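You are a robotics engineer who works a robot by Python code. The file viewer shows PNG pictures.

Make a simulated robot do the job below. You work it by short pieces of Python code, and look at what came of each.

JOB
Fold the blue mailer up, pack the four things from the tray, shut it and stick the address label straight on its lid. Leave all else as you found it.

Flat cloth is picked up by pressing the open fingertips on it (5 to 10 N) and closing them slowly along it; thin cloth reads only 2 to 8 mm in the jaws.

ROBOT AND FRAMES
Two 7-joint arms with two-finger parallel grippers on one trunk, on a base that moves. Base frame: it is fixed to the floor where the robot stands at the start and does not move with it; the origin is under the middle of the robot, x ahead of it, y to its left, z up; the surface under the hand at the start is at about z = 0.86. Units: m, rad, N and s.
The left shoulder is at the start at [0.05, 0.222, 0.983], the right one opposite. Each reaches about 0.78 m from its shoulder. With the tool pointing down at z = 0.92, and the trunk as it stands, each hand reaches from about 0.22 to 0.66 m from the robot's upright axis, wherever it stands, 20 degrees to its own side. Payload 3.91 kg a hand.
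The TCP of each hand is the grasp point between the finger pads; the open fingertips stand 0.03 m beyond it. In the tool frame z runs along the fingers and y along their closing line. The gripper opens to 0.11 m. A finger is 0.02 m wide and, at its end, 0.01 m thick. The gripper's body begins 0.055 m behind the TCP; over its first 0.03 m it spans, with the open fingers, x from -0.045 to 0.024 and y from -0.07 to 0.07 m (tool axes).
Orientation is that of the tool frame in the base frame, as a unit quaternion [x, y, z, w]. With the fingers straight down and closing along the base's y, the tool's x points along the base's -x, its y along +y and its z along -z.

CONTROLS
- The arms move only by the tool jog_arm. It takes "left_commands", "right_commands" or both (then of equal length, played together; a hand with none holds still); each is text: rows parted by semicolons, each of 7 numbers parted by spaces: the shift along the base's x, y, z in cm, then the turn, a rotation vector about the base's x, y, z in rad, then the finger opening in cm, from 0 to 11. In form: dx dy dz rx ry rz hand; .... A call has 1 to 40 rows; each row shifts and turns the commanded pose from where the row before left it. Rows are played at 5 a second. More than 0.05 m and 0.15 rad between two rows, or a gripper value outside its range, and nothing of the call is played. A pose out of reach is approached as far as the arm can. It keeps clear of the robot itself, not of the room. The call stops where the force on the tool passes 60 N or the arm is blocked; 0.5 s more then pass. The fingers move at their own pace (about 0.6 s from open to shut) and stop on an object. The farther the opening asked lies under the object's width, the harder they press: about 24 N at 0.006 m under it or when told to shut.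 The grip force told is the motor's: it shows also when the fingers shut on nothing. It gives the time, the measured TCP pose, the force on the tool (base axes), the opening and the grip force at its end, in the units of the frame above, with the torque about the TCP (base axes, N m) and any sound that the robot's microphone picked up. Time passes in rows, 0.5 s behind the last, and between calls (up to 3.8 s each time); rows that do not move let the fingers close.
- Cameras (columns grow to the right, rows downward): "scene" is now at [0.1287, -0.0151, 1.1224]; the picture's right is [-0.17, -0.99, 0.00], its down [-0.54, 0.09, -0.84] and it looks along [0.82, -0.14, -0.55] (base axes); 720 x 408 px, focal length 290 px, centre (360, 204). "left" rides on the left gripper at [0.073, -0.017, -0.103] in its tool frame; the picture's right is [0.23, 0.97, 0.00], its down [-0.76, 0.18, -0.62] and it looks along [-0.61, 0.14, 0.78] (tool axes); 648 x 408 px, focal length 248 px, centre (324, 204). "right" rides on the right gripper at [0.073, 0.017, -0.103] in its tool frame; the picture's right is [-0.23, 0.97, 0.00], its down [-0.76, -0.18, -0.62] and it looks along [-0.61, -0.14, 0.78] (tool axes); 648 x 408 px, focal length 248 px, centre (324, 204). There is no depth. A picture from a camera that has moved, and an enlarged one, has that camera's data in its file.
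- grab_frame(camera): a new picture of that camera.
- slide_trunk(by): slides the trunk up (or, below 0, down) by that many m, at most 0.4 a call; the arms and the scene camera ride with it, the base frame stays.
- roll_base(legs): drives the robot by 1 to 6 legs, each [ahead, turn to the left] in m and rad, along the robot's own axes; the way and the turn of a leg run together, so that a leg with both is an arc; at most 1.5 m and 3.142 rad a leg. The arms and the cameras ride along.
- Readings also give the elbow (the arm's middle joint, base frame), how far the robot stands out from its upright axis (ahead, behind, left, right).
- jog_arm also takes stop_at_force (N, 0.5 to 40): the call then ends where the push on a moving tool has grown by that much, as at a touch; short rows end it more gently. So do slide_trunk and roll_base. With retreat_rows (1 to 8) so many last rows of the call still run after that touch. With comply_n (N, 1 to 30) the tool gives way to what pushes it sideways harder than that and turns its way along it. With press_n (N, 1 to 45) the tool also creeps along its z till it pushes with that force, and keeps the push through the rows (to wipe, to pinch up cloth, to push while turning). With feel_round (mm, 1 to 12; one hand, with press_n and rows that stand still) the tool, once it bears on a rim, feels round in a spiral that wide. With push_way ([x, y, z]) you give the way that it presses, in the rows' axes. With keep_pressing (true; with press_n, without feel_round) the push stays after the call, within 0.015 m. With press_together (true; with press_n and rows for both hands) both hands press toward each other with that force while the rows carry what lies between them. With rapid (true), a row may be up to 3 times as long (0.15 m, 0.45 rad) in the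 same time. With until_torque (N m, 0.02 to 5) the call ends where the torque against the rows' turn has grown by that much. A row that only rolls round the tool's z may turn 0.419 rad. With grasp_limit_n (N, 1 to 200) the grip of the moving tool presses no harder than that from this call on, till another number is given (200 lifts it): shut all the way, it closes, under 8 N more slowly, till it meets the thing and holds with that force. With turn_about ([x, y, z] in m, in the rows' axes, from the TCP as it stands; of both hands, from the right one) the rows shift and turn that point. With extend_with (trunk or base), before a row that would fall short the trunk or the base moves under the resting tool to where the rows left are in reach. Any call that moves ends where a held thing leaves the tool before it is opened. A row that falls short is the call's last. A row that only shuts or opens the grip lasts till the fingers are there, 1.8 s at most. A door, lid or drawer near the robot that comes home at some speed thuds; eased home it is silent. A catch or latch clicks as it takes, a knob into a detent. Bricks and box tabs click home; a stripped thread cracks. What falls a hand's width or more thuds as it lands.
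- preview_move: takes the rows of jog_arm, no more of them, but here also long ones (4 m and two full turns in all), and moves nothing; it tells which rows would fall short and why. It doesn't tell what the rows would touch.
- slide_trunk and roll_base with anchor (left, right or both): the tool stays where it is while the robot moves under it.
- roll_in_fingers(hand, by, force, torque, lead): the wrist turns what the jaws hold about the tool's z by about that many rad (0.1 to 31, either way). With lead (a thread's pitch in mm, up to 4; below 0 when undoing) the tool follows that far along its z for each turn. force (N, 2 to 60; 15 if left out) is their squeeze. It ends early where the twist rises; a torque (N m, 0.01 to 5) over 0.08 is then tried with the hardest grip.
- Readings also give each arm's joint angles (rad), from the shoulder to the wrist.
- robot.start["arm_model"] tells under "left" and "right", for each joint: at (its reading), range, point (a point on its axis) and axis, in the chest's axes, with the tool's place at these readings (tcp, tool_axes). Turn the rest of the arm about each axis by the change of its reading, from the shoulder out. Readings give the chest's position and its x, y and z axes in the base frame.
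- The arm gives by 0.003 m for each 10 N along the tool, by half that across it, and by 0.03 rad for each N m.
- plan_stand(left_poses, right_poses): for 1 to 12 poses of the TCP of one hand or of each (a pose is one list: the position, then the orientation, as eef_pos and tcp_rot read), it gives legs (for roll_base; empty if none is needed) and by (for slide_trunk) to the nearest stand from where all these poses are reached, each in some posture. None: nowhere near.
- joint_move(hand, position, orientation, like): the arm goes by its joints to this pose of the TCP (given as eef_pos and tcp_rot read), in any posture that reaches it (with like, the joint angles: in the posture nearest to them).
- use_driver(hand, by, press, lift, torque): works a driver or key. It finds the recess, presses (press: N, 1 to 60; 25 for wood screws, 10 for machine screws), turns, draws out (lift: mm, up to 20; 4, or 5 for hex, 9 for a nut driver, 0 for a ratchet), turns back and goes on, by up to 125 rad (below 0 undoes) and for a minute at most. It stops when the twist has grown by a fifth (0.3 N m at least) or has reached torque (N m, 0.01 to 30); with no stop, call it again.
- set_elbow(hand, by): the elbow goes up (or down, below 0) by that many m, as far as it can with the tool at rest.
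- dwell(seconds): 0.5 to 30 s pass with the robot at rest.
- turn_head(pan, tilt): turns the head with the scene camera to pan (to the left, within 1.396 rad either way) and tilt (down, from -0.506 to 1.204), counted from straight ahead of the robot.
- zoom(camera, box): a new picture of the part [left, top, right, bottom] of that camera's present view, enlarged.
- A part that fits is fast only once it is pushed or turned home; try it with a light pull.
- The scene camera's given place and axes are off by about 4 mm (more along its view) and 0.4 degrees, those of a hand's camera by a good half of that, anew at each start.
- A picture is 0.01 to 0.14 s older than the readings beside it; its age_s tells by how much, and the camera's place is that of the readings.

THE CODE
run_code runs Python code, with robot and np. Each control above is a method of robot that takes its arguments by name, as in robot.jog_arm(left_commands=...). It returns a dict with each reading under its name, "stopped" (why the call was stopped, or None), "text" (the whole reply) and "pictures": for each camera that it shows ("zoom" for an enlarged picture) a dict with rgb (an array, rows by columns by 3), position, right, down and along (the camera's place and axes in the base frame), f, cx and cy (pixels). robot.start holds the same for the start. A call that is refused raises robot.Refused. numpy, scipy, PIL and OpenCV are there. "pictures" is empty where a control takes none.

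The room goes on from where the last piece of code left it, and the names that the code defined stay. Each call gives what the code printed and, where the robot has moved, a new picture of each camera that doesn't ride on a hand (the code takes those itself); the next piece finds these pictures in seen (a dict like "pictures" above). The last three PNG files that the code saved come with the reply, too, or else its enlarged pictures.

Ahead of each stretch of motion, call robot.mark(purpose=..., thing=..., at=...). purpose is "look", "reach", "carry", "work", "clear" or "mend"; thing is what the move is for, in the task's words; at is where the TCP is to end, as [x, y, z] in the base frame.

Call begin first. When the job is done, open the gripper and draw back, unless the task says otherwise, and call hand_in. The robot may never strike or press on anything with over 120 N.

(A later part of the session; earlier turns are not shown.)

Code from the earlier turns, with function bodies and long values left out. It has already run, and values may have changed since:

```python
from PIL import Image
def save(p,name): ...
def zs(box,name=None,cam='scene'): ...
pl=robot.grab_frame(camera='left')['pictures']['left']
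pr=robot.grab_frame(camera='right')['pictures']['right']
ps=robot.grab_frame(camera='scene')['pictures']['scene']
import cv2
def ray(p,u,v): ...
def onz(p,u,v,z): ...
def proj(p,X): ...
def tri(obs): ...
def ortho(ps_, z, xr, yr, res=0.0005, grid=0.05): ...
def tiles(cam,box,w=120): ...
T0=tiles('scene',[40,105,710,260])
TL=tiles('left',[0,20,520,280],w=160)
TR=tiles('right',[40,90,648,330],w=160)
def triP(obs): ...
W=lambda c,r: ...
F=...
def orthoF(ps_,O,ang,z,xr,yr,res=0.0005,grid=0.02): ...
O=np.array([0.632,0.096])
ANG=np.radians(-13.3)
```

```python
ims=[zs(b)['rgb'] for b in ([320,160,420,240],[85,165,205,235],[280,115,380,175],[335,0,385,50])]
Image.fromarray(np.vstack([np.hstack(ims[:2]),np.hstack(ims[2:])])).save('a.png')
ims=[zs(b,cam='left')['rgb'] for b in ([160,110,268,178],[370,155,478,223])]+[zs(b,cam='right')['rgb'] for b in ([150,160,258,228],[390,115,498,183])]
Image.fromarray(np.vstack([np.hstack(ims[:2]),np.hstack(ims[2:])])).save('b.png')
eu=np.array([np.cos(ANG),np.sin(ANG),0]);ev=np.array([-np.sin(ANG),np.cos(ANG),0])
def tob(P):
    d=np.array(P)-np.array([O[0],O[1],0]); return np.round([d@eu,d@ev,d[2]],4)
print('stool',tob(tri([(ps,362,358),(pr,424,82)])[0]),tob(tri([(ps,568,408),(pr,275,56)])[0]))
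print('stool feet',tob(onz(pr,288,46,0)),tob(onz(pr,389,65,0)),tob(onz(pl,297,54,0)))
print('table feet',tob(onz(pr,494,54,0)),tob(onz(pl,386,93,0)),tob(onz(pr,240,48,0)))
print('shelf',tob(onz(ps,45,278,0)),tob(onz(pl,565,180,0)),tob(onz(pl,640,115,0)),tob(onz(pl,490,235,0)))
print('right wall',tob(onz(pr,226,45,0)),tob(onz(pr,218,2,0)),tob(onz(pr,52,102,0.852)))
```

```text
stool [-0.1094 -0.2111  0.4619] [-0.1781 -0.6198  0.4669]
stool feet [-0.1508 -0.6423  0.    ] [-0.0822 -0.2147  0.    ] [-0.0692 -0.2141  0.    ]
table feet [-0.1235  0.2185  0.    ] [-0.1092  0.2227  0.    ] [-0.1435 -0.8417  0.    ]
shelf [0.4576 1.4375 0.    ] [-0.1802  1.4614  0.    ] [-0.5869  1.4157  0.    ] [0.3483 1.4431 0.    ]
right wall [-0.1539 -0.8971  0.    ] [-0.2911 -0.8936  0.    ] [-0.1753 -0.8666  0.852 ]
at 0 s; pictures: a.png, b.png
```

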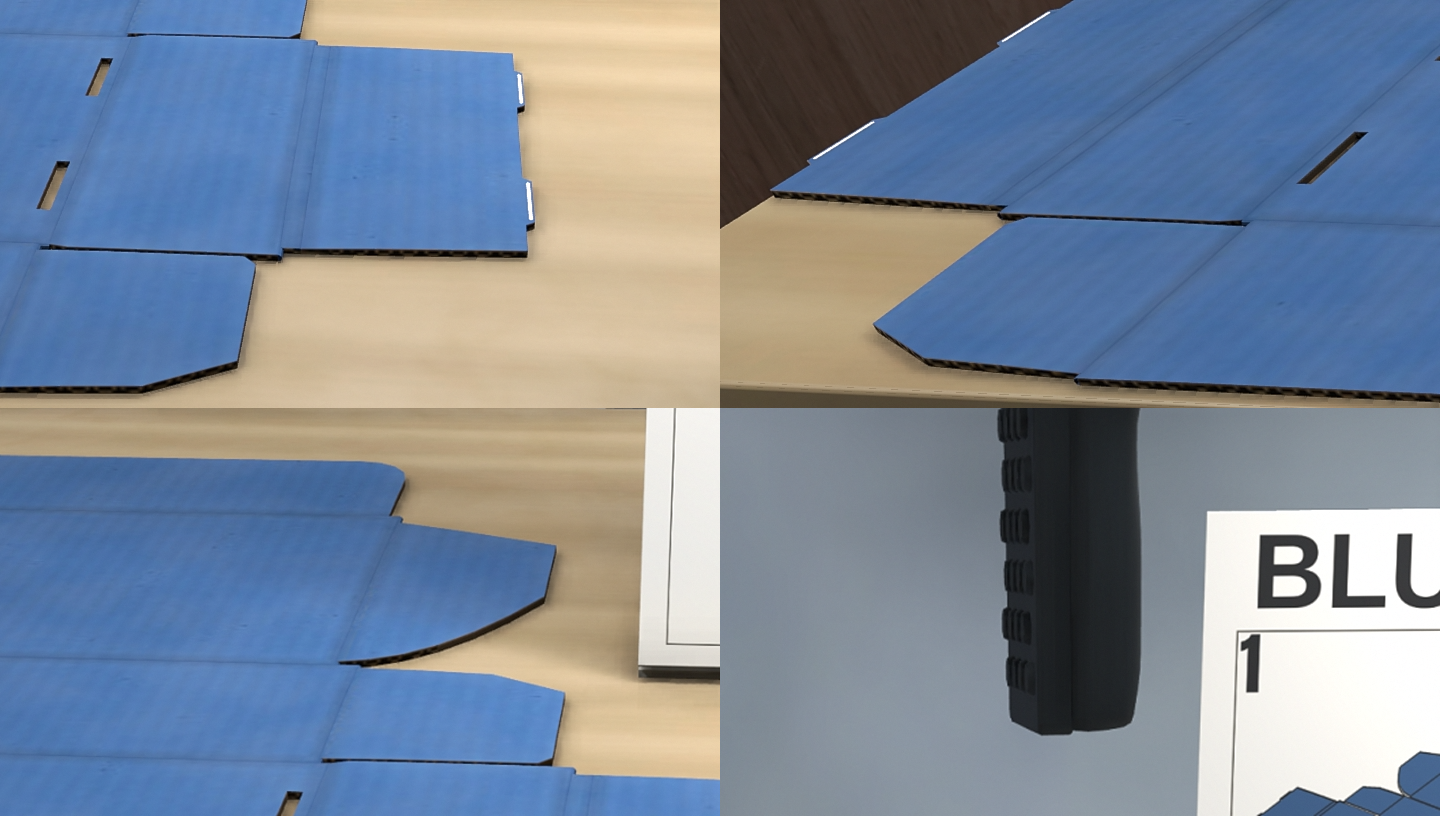

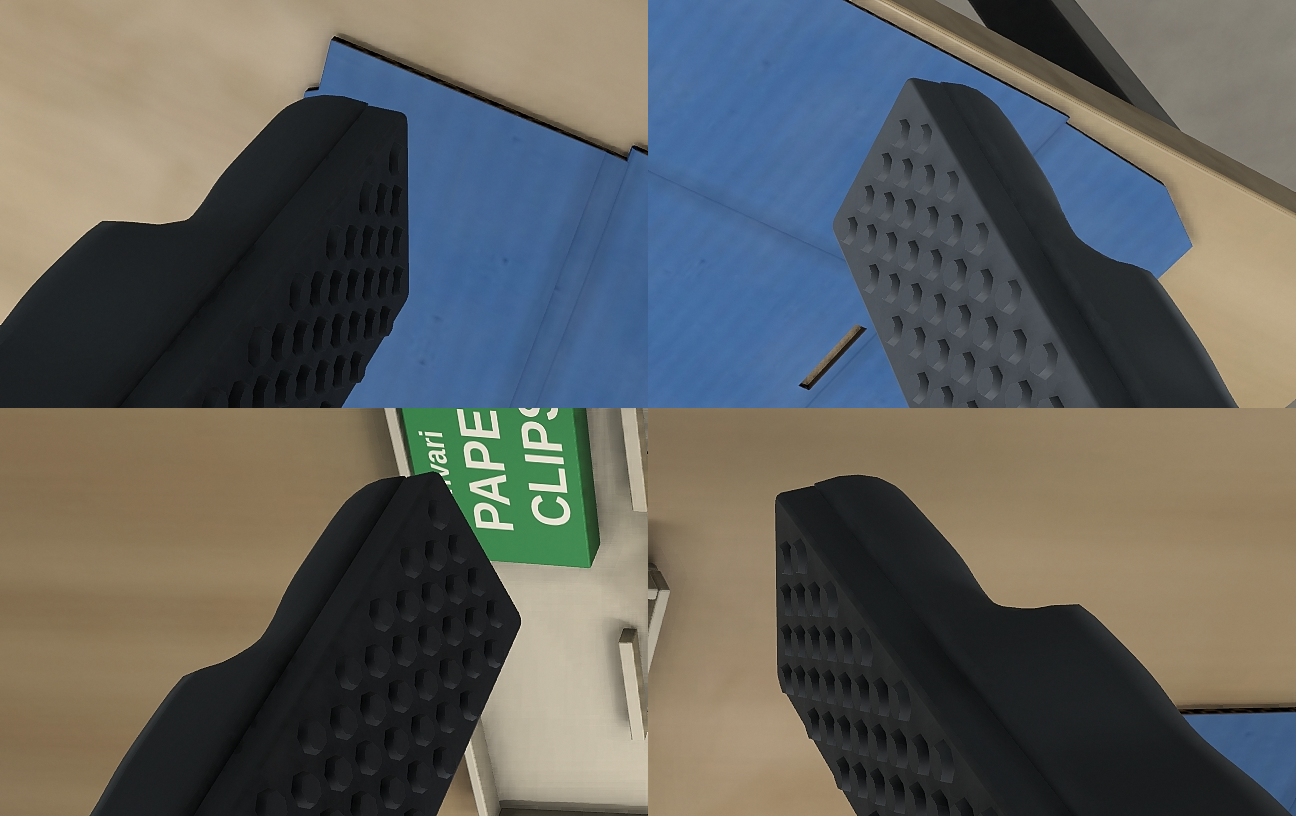

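```python
from scipy.spatial.transform import Rotation as Rot, Slerp
from scipy.optimize import least_squares
AM=robot.start['arm_model']
def _rod(a,t):
    K=np.array([[0,-a[2],a[1]],[a[2],0,-a[0]],[-a[1],a[0],0]]);return np.eye(3)+np.sin(t)*K+(1-np.cos(t))*K@K
def fk(h,q):
    m=AM[h];R=np.eye(3);t=np.zeros(3);pts=[];axs=[]
    for i in range(7):
        a=np.array(m['axis'][i]);a=a/np.linalg.norm(a);p=np.array(m['point'][i])
        pts.append(R@p+t);axs.append(R@a)
        Ri=_rod(a,q[i]-m['at'][i]);ti=p-Ri@p
        t=R@ti+t;R=R@Ri
    return R@np.array(m['tcp'])+t,R@np.array(m['tool_axes']).T,np.array(pts),np.array(axs)
def ik(h,p,R,q0,it=60):
    q=np.array(q0,float);rg=np.array(AM[h]['range'])
    for k in range(it):
        P,Rc,pts,axs=fk(h,q)
        e=np.r_[p-P,0.3*Rot.from_matrix(R@Rc.T).as_rotvec()]
        if np.linalg.norm(e)<2e-4: break
        J=np.vstack([np.cross(axs,P-pts).T,0.3*axs.T])
        for _ in range(2):
            dq=J.T@np.linalg.solve(J@J.T+1e-4*np.eye(6),e)
            bad=((q<=rg[:,0]+1e-6)&(dq<0))|((q>=rg[:,1]-1e-6)&(dq>0))
            if not bad.any():break
            J[:,bad]=0
        n=np.abs(dq).max()
        if n>0.3:dq*=0.3/n
        q=np.clip(q+dq,rg[:,0],rg[:,1])
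    return q,np.linalg.norm(e)
for h in ('left','right'):
    P,R,pts,axs=fk(h,robot.start[h+'_joint angles']);print(P,np.round(pts,3))
    print(np.round(fk(h,np.zeros(7))[0],3),np.round(fk(h,np.zeros(7))[1],2),np.round(fk(h,np.zeros(7))[2],3))
r=robot.preview_move(left_commands='0 0 -10 0 0 0 11');print(r['text'])
def tool(z,y):
    z=np.array(z,float);z/=np.linalg.norm(z);y=np.array(y,float);y-=z*(y@z);y/=np.linalg.norm(y)
    return np.column_stack([np.cross(y,z),y,z])
RD=tool([0,0,-1],[0,1,0])
def Rz(a):return Rot.from_euler('z',a,degrees=True).as_matrix()
def Rx(a):return Rot.from_euler('x',a,degrees=True).as_matrix()
def Ry(a):return Rot.from_euler('y',a,degrees=True).as_matrix()
for chest in (1.0,1.1,1.2):
  for h,s in(('left',1),('right',-1)):
    for nm,p in (('centre',[0.45,0,0.885]),('side',[0.45,s*0.28,0.885]),('front',[0.28,0,0.885]),('back',[0.62,s*0.15,0.885]),('hi',[0.5,s*.1,1.1])):
        q,e=ik(h,np.array(p)-[0,0,chest],RD,robot.start[h+'_joint angles'],200)
        print(chest,h,nm,np.round(q,2),round(e,4),np.round(fk(h,q)[2][3]+[0,0,chest],2))
```

```text
[ 0.40340184 -0.003271    0.15328235] [[ 0.05   0.158  0.   ]
 [ 0.05   0.222  0.   ]
 [ 0.113  0.224  0.063]
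 [ 0.262  0.209  0.21 ]
 [ 0.314  0.15   0.26 ]
 [ 0.404 -0.004  0.343]
 [ 0.404 -0.003  0.288]]
[ 0.05   0.222 -0.776] [[-1.  0. -0.]
 [ 0.  1. -0.]
 [ 0. -0. -1.]] [[ 0.05   0.158  0.   ]
 [ 0.05   0.222  0.   ]
 [ 0.05   0.222 -0.089]
 [ 0.07   0.222 -0.298]
 [ 0.05   0.222 -0.39 ]
 [ 0.05   0.222 -0.586]
 [ 0.05   0.222 -0.641]]
[ 0.32242405 -0.33557228  0.11939985] [[ 0.05  -0.158  0.   ]
 [ 0.05  -0.222  0.   ]
 [ 0.055 -0.292  0.056]
 [ 0.083 -0.447  0.193]
 [ 0.161 -0.421  0.239]
 [ 0.323 -0.336  0.309]
 [ 0.322 -0.336  0.254]]
[ 0.05  -0.222 -0.776] [[-1.  0. -0.]
 [ 0.  1. -0.]
 [ 0. -0. -1.]] [[ 0.05  -0.158  0.   ]
 [ 0.05  -0.222  0.   ]
 [ 0.05  -0.222 -0.089]
 [ 0.07  -0.222 -0.298]
 [ 0.05  -0.222 -0.39 ]
 [ 0.05  -0.222 -0.586]
 [ 0.05  -0.222 -0.641]]
every row is in reach
1.0 left centre [ 1.95  0.19 -1.83  1.46  1.97 -1.44  1.19] 0.0002 [0.33 0.26 1.11]
1.0 left side [ 1.97  0.97 -1.85  1.73  1.8  -1.59  0.73] 0.0 [0.22 0.46 1.07]
1.0 left front [ 2.13  0.25 -1.78  2.09  2.03 -1.27  1.71] 0.0 [0.3  0.28 1.15]
1.0 left back [ 1.76  0.09 -1.84  0.46  1.88 -1.63  0.35] 0.0001 [0.34 0.23 1.05]
1.0 left hi [ 2.2   0.19 -1.7   0.86  2.06 -1.96  0.72] 0.0001 [0.29 0.26 1.17]
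1.0 right centre [-1.15  2.57  1.33  1.86 -1.25  1.3  -1.91] 0.0964 [ 0.29 -0.37  1.1 ]
1.0 right side [-0.71  2.4   0.6   1.73 -1.    1.23 -2.56] 0.0001 [ 0.21 -0.42  1.16]
1.0 right front [-1.15  2.57  1.76  2.27 -1.36  1.57 -1.35] 0.069 [ 0.29 -0.37  1.11]
1.0 right back [-1.15  2.57  1.14  1.32 -1.19  1.32 -2.49] 0.0913 [ 0.29 -0.37  1.1 ]
1.0 right hi [-0.92  2.57  1.45  1.19 -1.06  1.8  -2.18] 0.134 [ 0.26 -0.37  1.16]
1.1 left centre [ 1.8   0.17 -1.95  1.49  1.83 -1.26  1.23] 0.0001 [0.34 0.25 1.16]
1.1 left side [ 1.8   0.97 -1.96  1.76  1.67 -1.36  0.75] 0.0 [0.23 0.46 1.13]
1.1 left front [ 1.97  0.16 -1.99  2.12  1.76 -1.08  1.83] 0.0 [0.33 0.25 1.21]
1.1 left back [ 1.61  0.13 -1.88  0.54  1.85 -1.45  0.39] 0.0 [0.35 0.24 1.1 ]
1.1 left hi [ 2.07  0.34 -1.75  1.22  2.02 -1.73  0.87] 0.0 [0.3  0.3  1.24]
1.1 right centre [-1.15  2.57  1.08  1.94 -1.33  1.04 -1.9 ] 0.1139 [ 0.29 -0.37  1.2 ]
1.1 right side [-0.92  2.41  0.55  1.76 -1.14  1.   -2.5 ] 0.0001 [ 0.24 -0.41  1.22]
1.1 right front [-1.15  2.57  1.16  2.35 -1.44  1.07 -1.46] 0.0869 [ 0.29 -0.37  1.2 ]
1.1 right back [-1.15  2.57  0.9   1.43 -1.15  1.04 -2.48] 0.1082 [ 0.29 -0.37  1.19]
1.1 right hi [-1.15  2.57  1.53  1.5  -1.22  1.69 -2.16] 0.1183 [ 0.29 -0.37  1.21]
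1.2 left centre [ 1.61  0.11 -2.06  1.4   1.71 -1.1   1.24] 0.0 [0.35 0.24 1.2 ]
1.2 left side [ 1.62  0.9  -2.06  1.67  1.56 -1.12  0.76] 0.0 [0.25 0.44 1.2 ]
1.2 left front [ 1.77  0.06 -2.19  2.03  1.48 -0.94  1.94] 0.0 [0.34 0.22 1.25]
1.2 left back [ 1.38 -0.06 -1.88  0.14  1.84 -1.34  0.19] 0.0009 [0.34 0.19 1.14]
1.2 left hi [ 1.94  0.4  -1.83  1.39  1.92 -1.53  0.94] 0.0002 [0.31 0.32 1.3 ]
1.2 right centre [-1.15  2.57  0.86  2.   -1.43  0.8  -1.88] 0.152 [ 0.29 -0.37  1.29]
1.2 right side [-1.15  2.52  0.46  1.67 -1.17  0.73 -2.47] 0.0001 [ 0.28 -0.39  1.28]
1.2 right front [-1.15  2.57  0.86  2.36 -1.67  0.82 -1.45] 0.127 [ 0.29 -0.37  1.29]
1.2 right back [-1.15  2.57  0.7   1.54 -1.15  0.79 -2.46] 0.1459 [ 0.29 -0.37  1.29]
1.2 right hi [-1.15  2.57  1.28  1.61 -1.23  1.43 -2.17] 0.0442 [ 0.29 -0.37  1.3 ]
at 0 s; pictures: scene
```

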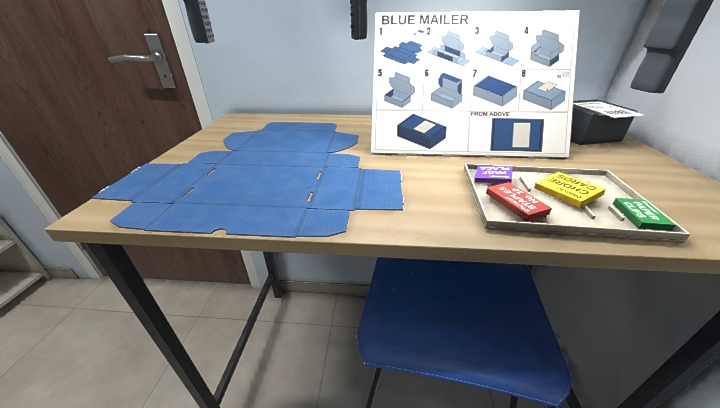

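```python
robot.mark(purpose='reach',thing='blue mailer',at=[0.40,0.0,1.23])
r=robot.slide_trunk(by=0.10)
r=robot.turn_head(pan=0.0,tilt=0.87)
print(r['text'])
```

```text
time: 3.0
left_eef_pos: [0.403, -0.0028, 1.237]
left_tcp_rot: [0.001, 1.0, 0.0, 0.0]
left_ft_force: [0.6, 0.3, -0.5]
left_wrist_torque: [0.0, -0.01, 0.0]
left_gripper_width: 0.11
left_finger_force: 0.0
left_joint angles: [2.356, 0.017, -1.593, 0.908, 2.239, -2.019, 1.038]
left_elbow: [0.2592, 0.2029, 1.2891]
right_eef_pos: [0.3225, -0.3365, 1.2035]
right_tcp_rot: [0.001, 1.0, -0.001, 0.0]
right_ft_force: [-0.6, -1.0, 0.1]
right_wrist_torque: [0.01, 0.0, 0.0]
right_gripper_width: 0.1098
right_finger_force: 0.1
right_joint angles: [-0.089, 2.251, 0.66, 1.635, -0.796, 1.943, -2.655]
right_elbow: [0.0831, -0.4456, 1.2749]
trunk travel left (down, up): [-0.325, 0.157]
robot x, y, heading: [-0.0012, 0.0005, 0.002]
stands out: [0.45, 0.293, 0.293, 0.519]
chest position: [0.0007, 0.0003, 1.0794]
chest axes: [[1.0, 0.0, 0.0], [0.0, 1.0, 0.0], [0.0, 0.0, 1.0]]
head pan, tilt: [-0.002, 0.869]
at 3 s; pictures: scene
```

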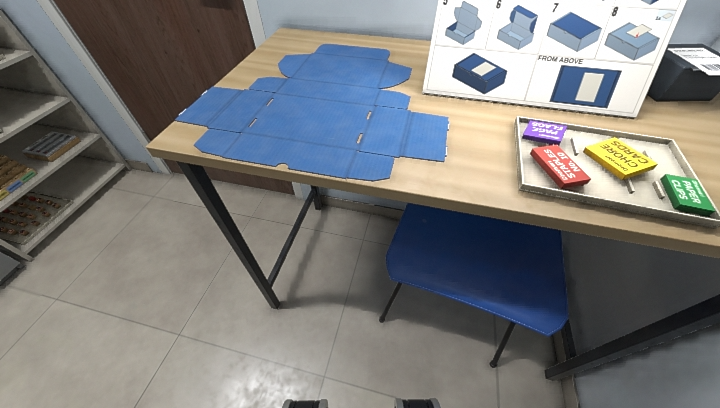

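```python
ps1=robot.grab_frame(camera='scene')['pictures']['scene']
print({a:b for a,b in ps1.items() if a!='rgb'})
for z in (0.05,0.15,0.3):
    print(z,[np.round(onz(ps1,u,400,z),3) for u in (284,327,396,439)])
zs([260,330,460,408],'a.png')
T1=tiles('scene',[140,20,720,240])
zs([610,30,720,110],'b.png')
Image.fromarray(orthoF(T1,O,ANG,0.855,(-0.18,0.40),(-0.3,0.3))).save('c.png')
print('leg',tob(onz(ps1,276,307,0)),'stool feet',tob(onz(ps1,383,321,0)),tob(onz(ps1,495,366,0)), 'seat',tob(onz(ps1,392,277,0.46)),tob(onz(ps1,550,335,0.46)))
```

```text
{'position': array([ 1.179e-01, -2.000e-04,  1.195e+00]), 'right': array([-0.0017, -1.    ,  0.    ]), 'down': array([-0.764 ,  0.0013, -0.6452]), 'along': array([ 0.6452, -0.0011, -0.764 ]), 'f': 290.4, 'cx': 360.0, 'cy': 204.0, 'age_s': 0.036}
0.05 [array([0.242, 0.249, 0.05 ]), array([0.242, 0.108, 0.05 ]), array([ 0.241, -0.119,  0.05 ]), array([ 0.241, -0.26 ,  0.05 ])]
0.15 [array([0.231, 0.228, 0.15 ]), array([0.231, 0.099, 0.15 ]), array([ 0.231, -0.108,  0.15 ]), array([ 0.23 , -0.237,  0.15 ])]
0.3 [array([0.215, 0.195, 0.3  ]), array([0.215, 0.084, 0.3  ]), array([ 0.214, -0.093,  0.3  ]), array([ 0.214, -0.203,  0.3  ])]
leg [-0.1192  0.2299  0.    ] stool feet [-0.0737 -0.2119  0.    ] [-0.1386 -0.6399  0.    ] seat [-0.1081 -0.2149  0.46  ] [-0.1702 -0.6078  0.46  ]
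at 3 s; pictures: a.png, b.png, c.png
```

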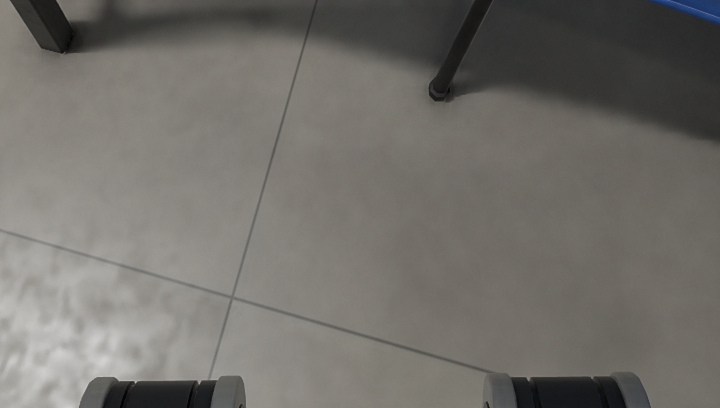

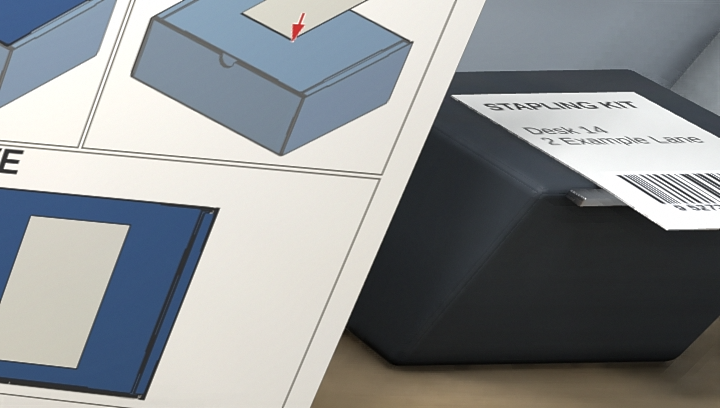

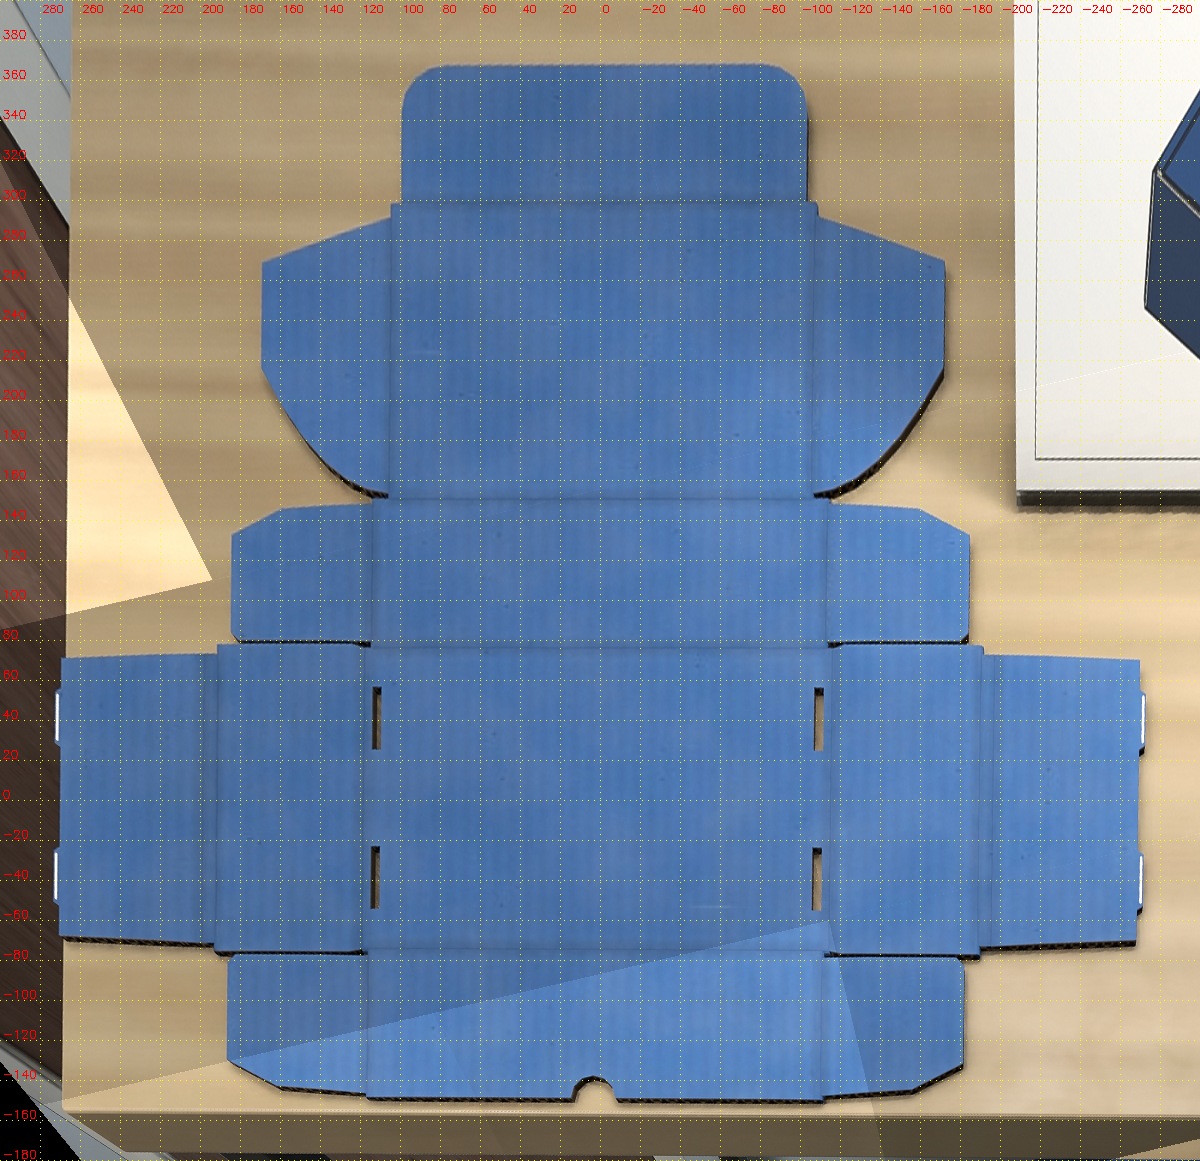

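```python
ANG=np.radians(-13.6);eu=np.array([np.cos(ANG),np.sin(ANG),0]);ev=np.array([-np.sin(ANG),np.cos(ANG),0])
O=np.array([0.632,0.097])
s=tob([-0.0012,0.0005,0]);h0=0.002-ANG
rr=0.08;phi=1.17
for i in range(20):
    a=np.array([-0.44-rr*np.sin(phi),-rr*(1-np.cos(phi))]);d=a-s[:2];phi=np.arctan2(d[1],d[0])
legs=[[0,float(phi-h0)],[float(np.linalg.norm(d)),0],[float(rr*phi),float(-phi)]]
print(legs)
robot.mark(purpose='reach',thing='blue mailer',at=[0.60,0.10,1.237])
r=robot.roll_base(legs=legs);print(r['text'])
```

```text
[[0, 0.943976472209093], [0.20837257497089193, 0], [0.09466730003842574, -1.1833412504803218]]
time: 10.1
left_eef_pos: [0.5952, 0.1075, 1.2378]
left_tcp_rot: [0.113, 0.994, 0.002, 0.0]
left_ft_force: [0.0, -0.4, 0.3]
left_wrist_torque: [0.01, -0.02, 0.02]
left_gripper_width: 0.11
left_finger_force: 0.2
left_joint angles: [2.356, 0.016, -1.59, 0.906, 2.238, -2.021, 1.04]
left_elbow: [0.5052, 0.3453, 1.2899]
right_eef_pos: [0.4424, -0.1984, 1.2029]
right_tcp_rot: [0.113, 0.994, 0.0, 0.001]
right_ft_force: [0.7, 0.0, -0.1]
right_wrist_torque: [0.0, 0.01, -0.01]
right_gripper_width: 0.1098
right_finger_force: 0.0
right_joint angles: [-0.089, 2.251, 0.66, 1.634, -0.796, 1.943, -2.656]
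right_elbow: [0.1851, -0.2529, 1.2726]
trunk travel left (down, up): [-0.322, 0.16]
robot x, y, heading: [0.2024, 0.2, -0.223]
stands out: [0.45, 0.293, 0.293, 0.519]
chest position: [0.2028, 0.1995, 1.0793]
chest axes: [[0.9745, -0.2242, 0.0001], [0.2242, 0.9745, -0.0001], [0.0, 0.0001, 1.0]]
head pan, tilt: [-0.002, 0.869]
at 10 s; pictures: scene
```

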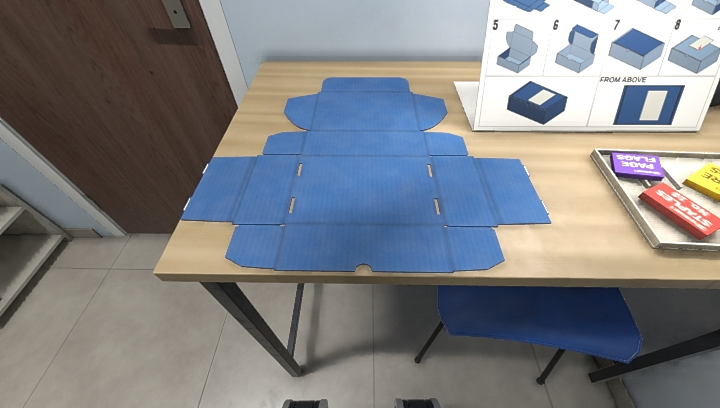

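```python
last=r
ps2=robot.grab_frame(camera='scene')['pictures']['scene']
T2=tiles('scene',[150,55,720,290])
Image.fromarray(orthoF(T2,O,ANG,0.855,(-0.18,0.40),(-0.3,0.3))).save('a.png')
pl2=robot.grab_frame(camera='left')['pictures']['left']; pr2=robot.grab_frame(camera='right')['pictures']['right']
TL2=tiles('left',[100,0,560,260],w=160);TR2=tiles('right',[40,60,648,330],w=160)
Image.fromarray(orthoF(TL2,O,ANG,0.855,(-0.18,0.2),(-0.3,0.3))).save('b.png')
Image.fromarray(orthoF(TR2,O,ANG,0.855,(-0.18,0.2),(-0.3,0.3))).save('c.png')
print(tob(ps2['position']),tob(pl2['position']),tob(pr2['position']))
```

```text
[-3.2340e-01  1.0000e-03  1.1951e+00] [-0.1111 -0.0171  1.3412] [-0.1881 -0.3162  1.3048]
at 10 s; pictures: a.png, b.png, c.png
```

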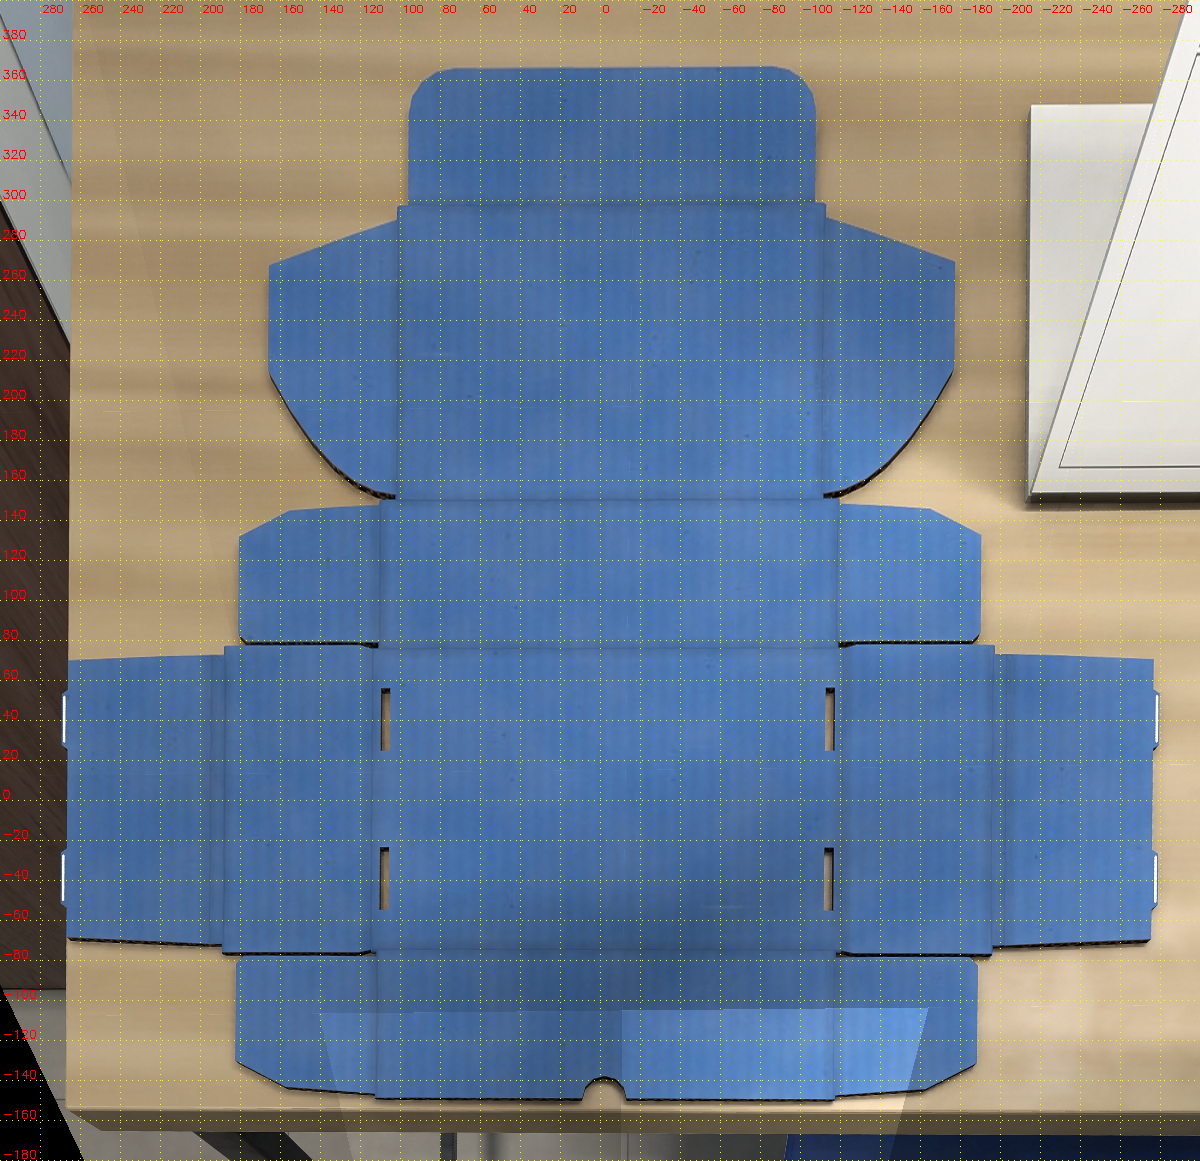

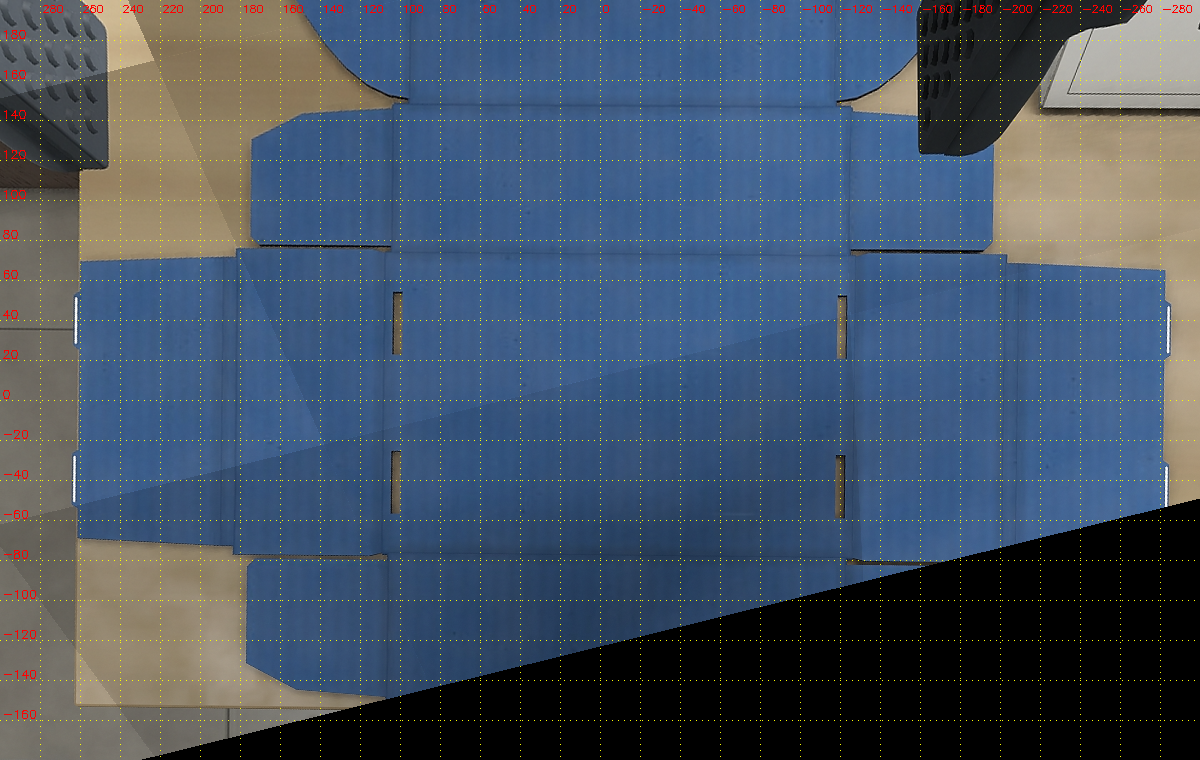

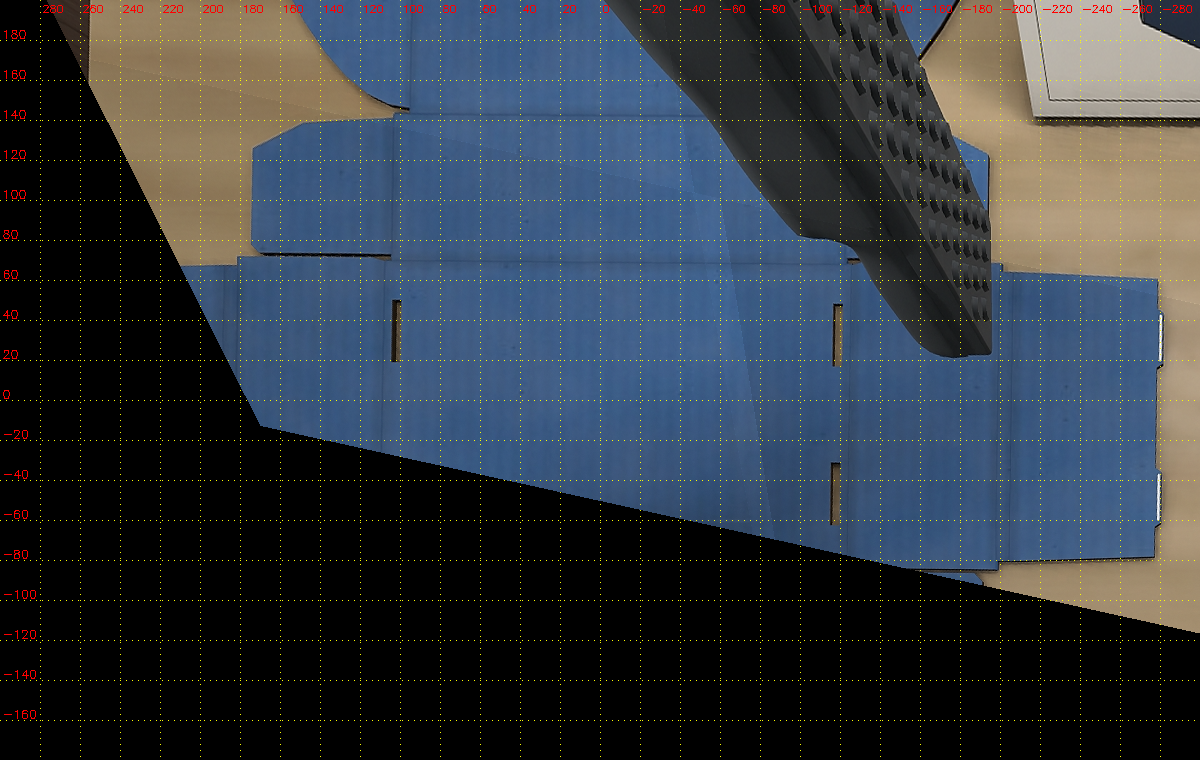

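```python
O=O+(-0.0025*eu-0.007*ev)[:2]; ANG=np.radians(-13.9); ZT=0.852
def setframe():
    global eu,ev,RB,OB
    eu=np.array([np.cos(ANG),np.sin(ANG),0]);ev=np.array([-np.sin(ANG),np.cos(ANG),0])
    RB=np.column_stack([eu,ev,[0,0,1]]);OB=np.array([O[0],O[1],ZT])
setframe()
def B2W(p):return OB+RB@(np.array(p,float)/1000)
def W2B(P):return RB.T@(np.array(P,float)-OB)*1000
TIP=np.array([0,0,30.])
def cur(h,off=(0,0,0)):
    R=RB.T@Rot.from_quat(last[h+'_tcp_rot']).as_matrix()
    return W2B(last[h+'_eef_pos'])+R@np.array(off,float),R,last[h+'_gripper_width']*1000
def P(p,R,g,off=TIP):
    return (np.array(p,float)-R@np.array(off,float),R,float(g))
def pad(s,g): return np.array([0,s*g/2,30.])
CMD={'left':None,'right':None};GC={'left':110.,'right':110.}
def show(r=None):
    r=r or last
    for h in('left','right'):
        p,R,g=cur(h,TIP)
        print(h,'tip',np.round(p,1),'z',np.round(R[:,2],2),'y',np.round(R[:,1],2),'g %.1f'%g,'F',np.round(RB.T@np.array(r[h+'_ft_force']),1),'gf',r[h+'_finger_force'],'q',np.round(r[h+'_joint angles'],2))
    ex=[l for l in r['text'].split('\n') if not l.startswith(('left_','right_','trunk travel','robot x','stands out','chest ','head pan'))]
    print('stopped:',r['stopped'],ex)
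def seg(a,b,n=None,step=35.,rstep=0.12):
    dr=Rot.from_matrix(b[1]@a[1].T).as_rotvec()
    if n is None:n=max(1,int(np.ceil(max(np.linalg.norm(b[0]-a[0])/step,np.linalg.norm(dr)/rstep))))
    return [(a[0]+(b[0]-a[0])*t,Rot.from_rotvec(dr*t).as_matrix()@a[1],a[2]+(b[2]-a[2])*t) for t in np.arange(1,n+1)/n]
def start(h):
    if CMD[h] is not None: return CMD[h]
    p,R,g=cur(h);return (p,R,GC[h])
def path(h,wps,frm=None,**k):
    a=frm or start(h);out=[]
    for w in wps:
        kk=dict(k)
        if len(w)==2: kk.update(w[1]);w=w[0]
        out+=seg(a,w,**kk);a=w
    return out
def rows(h,L):
    a=start(h);s=[]
    for b in L:
        d=RB@(b[0]-a[0])/10;dr=RB@Rot.from_matrix(b[1]@a[1].T).as_rotvec()
        s.append('%.4f %.4f %.4f %.5f %.5f %.5f %.3f'%(*d,*dr,min(11,max(0,b[2]/10))));a=b
    return ';'.join(s)
def _kw(L,Rr):
    n=max(len(L or []),len(Rr or []));kw={}
    if L: kw['left_commands']=rows('left',list(L)+[L[-1]]*(n-len(L)))
    if Rr: kw['right_commands']=rows('right',list(Rr)+[Rr[-1]]*(n-len(Rr)))
    return kw
def prev(L=None,R=None):
    t=robot.preview_move(**_kw(L,R))['text'];print('preview(%d):'%max(len(L or []),len(R or [])),t);return t.startswith('every row is in reach')
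def go(L=None,R=None,quiet=False,**k):
    global last
    last=robot.jog_arm(**_kw(L,R),**k)
    for h,X in(('left',L),('right',R)):
        if X: GC[h]=X[-1][2];CMD[h]=None
    if not quiet:show()
    return last
def mark(p,t,pose): robot.mark(purpose=p,thing=t,at=[float(x) for x in B2W(pose[0])])
def chest():
    return np.array(last['chest position']),Rz(np.degrees(last['robot x, y, heading'][2]))
def ikB(h,pose,q0=None,it=100):
    c,Rc=chest()
    return ik(h,Rc.T@(B2W(pose[0])-c),Rc.T@RB@pose[1],last[h+'_joint angles'] if q0 is None else q0,it)
def fkB(h,q):
    c,Rc=chest();Pp,R,pts,_=fk(h,q)
    return W2B(c+Rc@Pp),RB.T@Rc@R,np.array([W2B(c+Rc@x) for x in pts])
def sim(h,L,q0=None,every=3):
    q=q0
    for i,w in enumerate(L):
        q,e=ikB(h,w,q)
        if i%every==0 or i==len(L)-1 or e>1e-3: print(i,np.round(q,2),'err %.4f'%e,'elbow',np.round(fkB(h,q)[2][3]))
    return q
show()
print(np.round(fkB('left',last['left_joint angles'])[0]),cur('left')[0])
tgt=P([-60,-170,230],RD,60)
for q0 in ([1.8,0.6,-1.9,1.5,1.8,-1.3,1.0],[1.8,0.6,1.9,1.5,-1.8,-1.3,-1.0],[1.8,0.6,-1.9,1.5,-1.3,1.3,-2.0]):
    q,e=ikB('right',tgt,q0);print(np.round(q,2),e,np.round(fkB('right',q)[2][3]))
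    if e<1e-3:
        for t in np.linspace(0,1,7):
            a=fkB('right',np.array(last['right_joint angles'])*(1-t)+q*t);print('   ',np.round(a[0]),np.round(a[2][3]))
```

```text
left tip [-35.8   8.5 355.8] z [-0.  0. -1.] y [-0.02  1.    0.  ] g 110.0 F [ 0.1 -0.4  0.3] gf 0.2 q [ 2.36  0.02 -1.59  0.91  2.24 -2.02  1.04]
right tip [-110.6 -325.3  320.9] z [ 0.  0. -1.] y [-0.02  1.    0.  ] g 109.8 F [ 0.7  0.2 -0.1] gf 0.0 q [-0.09  2.25  0.66  1.63 -0.8   1.94 -2.66]
stopped: None ['time: 10.1']
[-36.   7. 384.] [-35.78144698   8.36512505 385.8       ]
[ 2.28  0.77 -1.71  1.8   2.15 -1.8   1.08] 2.24369893096363e-06 [-206. -407.  374.]
    [-110. -326.  350.] [-347. -441.  422.]
    [ -80. -299.  406.] [-400. -486.  357.]
    [ -42. -363.  505.] [-397. -511.  280.]
    [  44. -433.  494.] [-346. -514.  230.]
    [ 130. -343.  400.] [-273. -494.  231.]
    [  83. -191.  301.] [-217. -457.  286.]
    [ -60. -170.  260.] [-206. -407.  374.]
[ 2.79 -0.4   2.57  1.61 -2.55 -1.55 -0.53] 0.07366861199582225 [-276. -109.  483.]
[ 2.28  0.77 -1.71  1.8  -0.99  1.8  -2.06] 2.2424766149866517e-06 [-206. -407.  374.]
    [-110. -326.  350.] [-347. -441.  422.]
    [-138. -402.  319.] [-400. -486.  357.]
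    [-132. -415.  266.] [-397. -511.  280.]
    [ -98. -369.  231.] [-346. -514.  230.]
    [ -66. -289.  229.] [-273. -494.  231.]
    [ -57. -211.  244.] [-216. -457.  286.]
    [ -60. -170.  260.] [-206. -407.  374.]
at 10 s; pictures: none, as the robot has not moved
```

```python
th=np.radians(3)
RF=tool([np.sin(th),0,-np.cos(th)],[1,0,0])
pre=P([-158,65,45],RF,110,pad(-1,110))
L=path('left',[pre],step=28,rstep=0.12)
sim('left',L)
if prev(L=L):
    mark('reach','front wall of the mailer',pre)
    go(L=L)
    tgt=P([-15,-100,110],RD,110)
    q,e=ikB('right',tgt,[2.0,0.5,-1.85,1.6,1.95,-1.45,1.1]);print(q,e)
    mark('reach','base panel of the mailer',tgt)
    try:
        last=robot.joint_move(hand='right',position=[float(x) for x in B2W(tgt[0])],orientation=[float(x) for x in Rot.from_matrix(RB@tgt[1]).as_quat()],like=[float(x) for x in q]);show()
    except robot.Refused as ex: print('refused',ex)
```

```text
0 [ 2.33  0.08 -1.58  1.05  2.23 -1.97  0.99] err 0.0000 elbow [-176.  235.  432.]
3 [ 2.22  0.23 -1.55  1.42  2.17 -1.83  0.81] err 0.0000 elbow [-160.  280.  406.]
6 [ 2.1   0.33 -1.54  1.69  2.07 -1.71  0.6 ] err 0.0000 elbow [-147.  310.  373.]
9 [ 1.98  0.41 -1.57  1.9   1.94 -1.61  0.36] err 0.0000 elbow [-137.  332.  338.]
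12 [ 1.85  0.47 -1.63  2.06  1.77 -1.51  0.11] err 0.0000 elbow [-131.  348.  302.]
13 [ 1.81  0.48 -1.66  2.11  1.71 -1.48  0.02] err 0.0000 elbow [-130.  352.  289.]
preview(14): every row is in reach
left tip [-103.4   63.8   46.2] z [ 0.05 -0.   -1.  ] y [1.   0.   0.05] g 110.0 F [0.1 0.7 0. ] gf 0.1 q [ 1.83  0.48 -1.69  2.11  1.72 -1.45  0.02]
right tip [-110.5 -325.6  320.8] z [ 0.  0. -1.] y [-0.02  1.    0.  ] g 109.8 F [ 0.3  0.3 -0.3] gf 0.0 q [-0.09  2.25  0.66  1.64 -0.8   1.94 -2.66]
stopped: None ['time: 13.3', "left joints allow a turn about the tool's z of: [2.967, -3.665]"]
[ 2.05575931  0.5656133  -1.84886385  1.7752635   1.96722927 -1.48831824
  1.15518419] 1.6146474339742646e-05
refused it found no way there; nothing moved
at 13 s; pictures: scene
```

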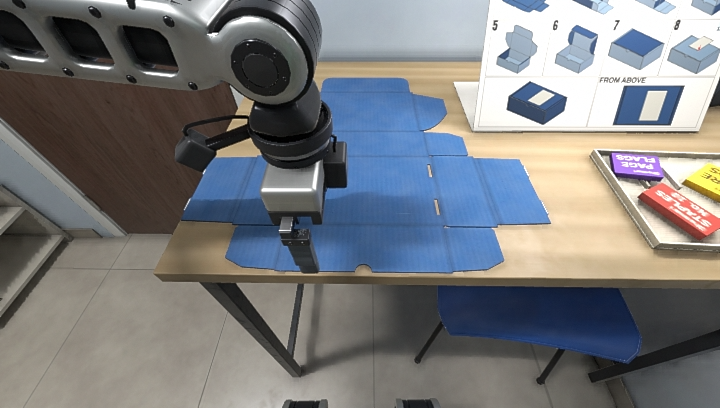

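```python
def dev(h,q0,q1):
    A=np.array([fkB(h,q0*(1-t)+q1*t)[0] for t in np.linspace(0,1,15)]);a,b=A[0],A[-1]
    t=np.clip((A-a)@(b-a)/((b-a)@(b-a)),0,1)
    return np.linalg.norm(A-a-t[:,None]*(b-a),axis=1).max(),min(a[2],b[2])-A[:,2].min(),A
q0=np.array(last['right_joint angles']);res=[]
for u in (-120,-60,0):
  for v in (-330,-250,-170):
    for z in (150,250):
      for tl in (0,30):
        tg=P([u,v,z],Rx(tl)@RD,110)
        for q1_ in (1.3,1.7,2.1):
            q,e=ikB('right',tg,[q1_,0.7,-1.85,1.7,1.9,-1.4,1.0])
            if e<1e-3:
                d,s_,A=dev('right',q0,q);res.append((round(d),round(s_),u,v,z,tl,np.round(q,2)))
res.sort(key=lambda x:x[0])
for x in res[:14]:print(x)
pl3=robot.grab_frame(camera='left')['pictures']['left'];save(pl3,'a.png')
TL3=tiles('left',[60,0,600,260],w=200)
Image.fromarray(orthoF(TL3,O,ANG,0.855,(-0.18,0.1),(-0.2,0.2),res=0.0004)).save('b.png')
```

```text
(165, 0, -120, -170, 150, 30, array([ 2.13,  1.32, -1.74,  2.23,  2.21, -1.34,  0.95]))
(166, 0, -120, -170, 150, 30, array([ 1.98,  1.32, -1.58,  2.23,  2.19, -1.37,  0.97]))
(168, 0, -120, -170, 150, 30, array([ 1.84,  1.32, -1.42,  2.23,  2.17, -1.41,  1.  ]))
(183, 0, -120, -250, 150, 0, array([ 2.33,  1.18, -1.87,  2.2 ,  2.03, -1.74,  1.03]))
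(185, 0, -120, -250, 150, 0, array([ 2.19,  1.19, -1.72,  2.2 ,  2.01, -1.78,  1.05]))
(187, 0, -120, -250, 150, 0, array([ 2.04,  1.2 , -1.54,  2.2 ,  1.99, -1.84,  1.08]))
(196, 0, -120, -250, 150, 30, array([ 1.85,  1.51, -1.44,  2.12,  2.21, -1.56,  0.74]))
(196, 0, -120, -170, 150, 0, array([ 2.02,  0.93, -1.52,  2.19,  2.03, -1.74,  1.33]))
(197, 0, -120, -250, 150, 30, array([ 2.01,  1.51, -1.6 ,  2.12,  2.21, -1.56,  0.73]))
(198, 0, -120, -250, 150, 30, array([ 2.17,  1.51, -1.77,  2.12,  2.22, -1.55,  0.72]))
(199, 0, -120, -170, 150, 0, array([ 2.16,  0.93, -1.68,  2.19,  2.06, -1.66,  1.29]))
(202, 0, -120, -170, 150, 0, array([ 2.28,  0.91, -1.82,  2.19,  2.1 , -1.59,  1.25]))
(203, 0, -60, -170, 150, 30, array([ 2.05,  1.17, -1.75,  2.  ,  2.2 , -1.34,  0.85]))
(204, 0, -60, -170, 150, 30, array([ 1.8 ,  1.18, -1.45,  2.01,  2.12, -1.42,  0.9 ]))
at 13 s; pictures: a.png, b.png
```

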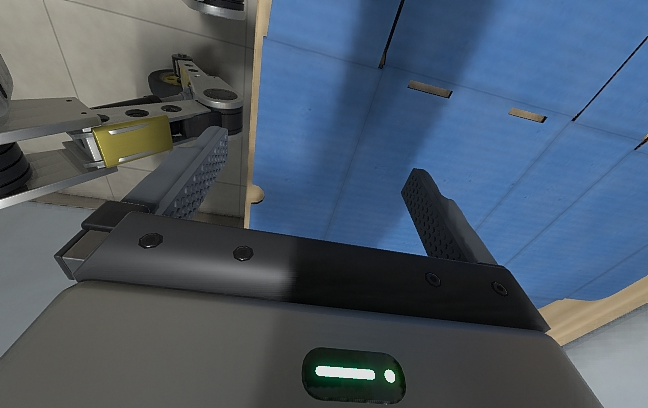

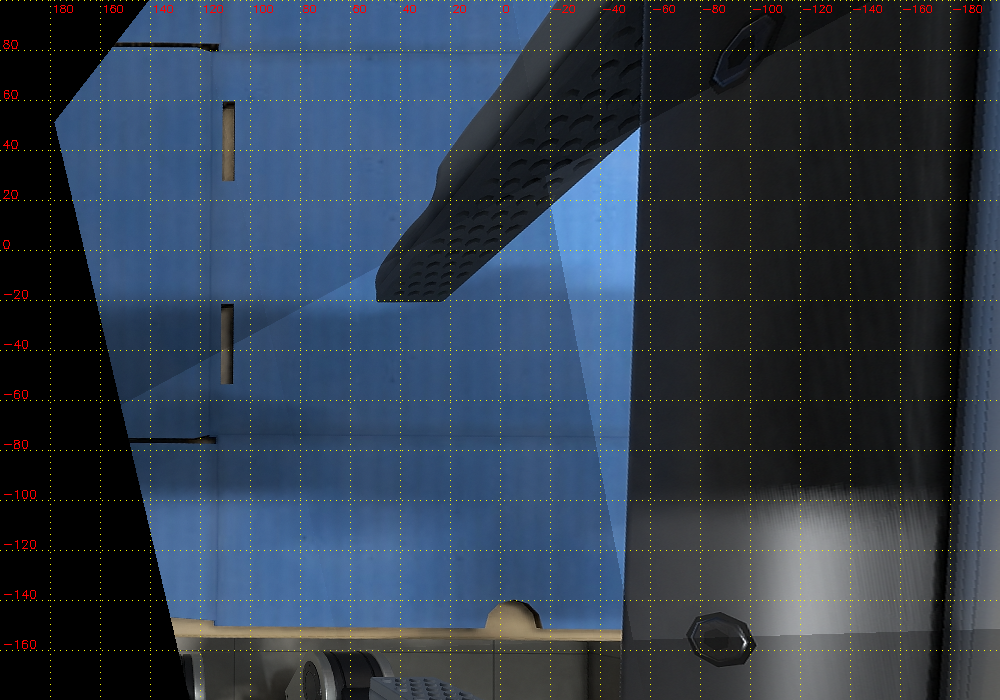

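```python
tgt=P([-115,-165,140],Rx(25)@RD,110)
q,e=ikB('right',tgt,[1.95,1.2,-1.6,2.2,2.15,-1.4,1.0]);d,s_,A=dev('right',q0,q);print(np.round(q,2),d,np.round(A[::2]))
mark('reach','base panel of the mailer',tgt)
def jmove(h,tgt,q):
    global last
    last=robot.joint_move(hand=h,position=[float(x) for x in B2W(tgt[0])],orientation=[float(x) for x in Rot.from_matrix(RB@tgt[1]).as_quat()],like=[float(x) for x in q]);CMD[h]=None;show()
try: jmove('right',tgt,q)
except robot.Refused as ex: print('refused',ex)
```

```text
[ 1.98  1.24 -1.59  2.23  2.12 -1.4   1.04] 168.58594570435554 [[-110. -325.  350.]
 [ -98. -279.  369.]
 [ -78. -273.  440.]
 [ -40. -325.  486.]
 [  20. -361.  449.]
 [  59. -312.  347.]
 [  12. -216.  237.]
 [-115. -178.  167.]]
left tip [-103.2   63.8   46.2] z [ 0.04 -0.   -1.  ] y [1.   0.   0.04] g 110.0 F [-0.2 -0.6 -0.1] gf 0.0 q [ 1.84  0.48 -1.7   2.1   1.73 -1.45  0.02]
right tip [-115.  -166.1  139.6] z [-0.    0.42 -0.91] y [-0.    0.91  0.42] g 109.8 F [ 0.4 -0.2  1.7] gf 0.1 q [ 1.9   1.23 -1.49  2.22  2.12 -1.43  1.06]
stopped: None ['time: 18.2']
at 18 s; pictures: scene
```

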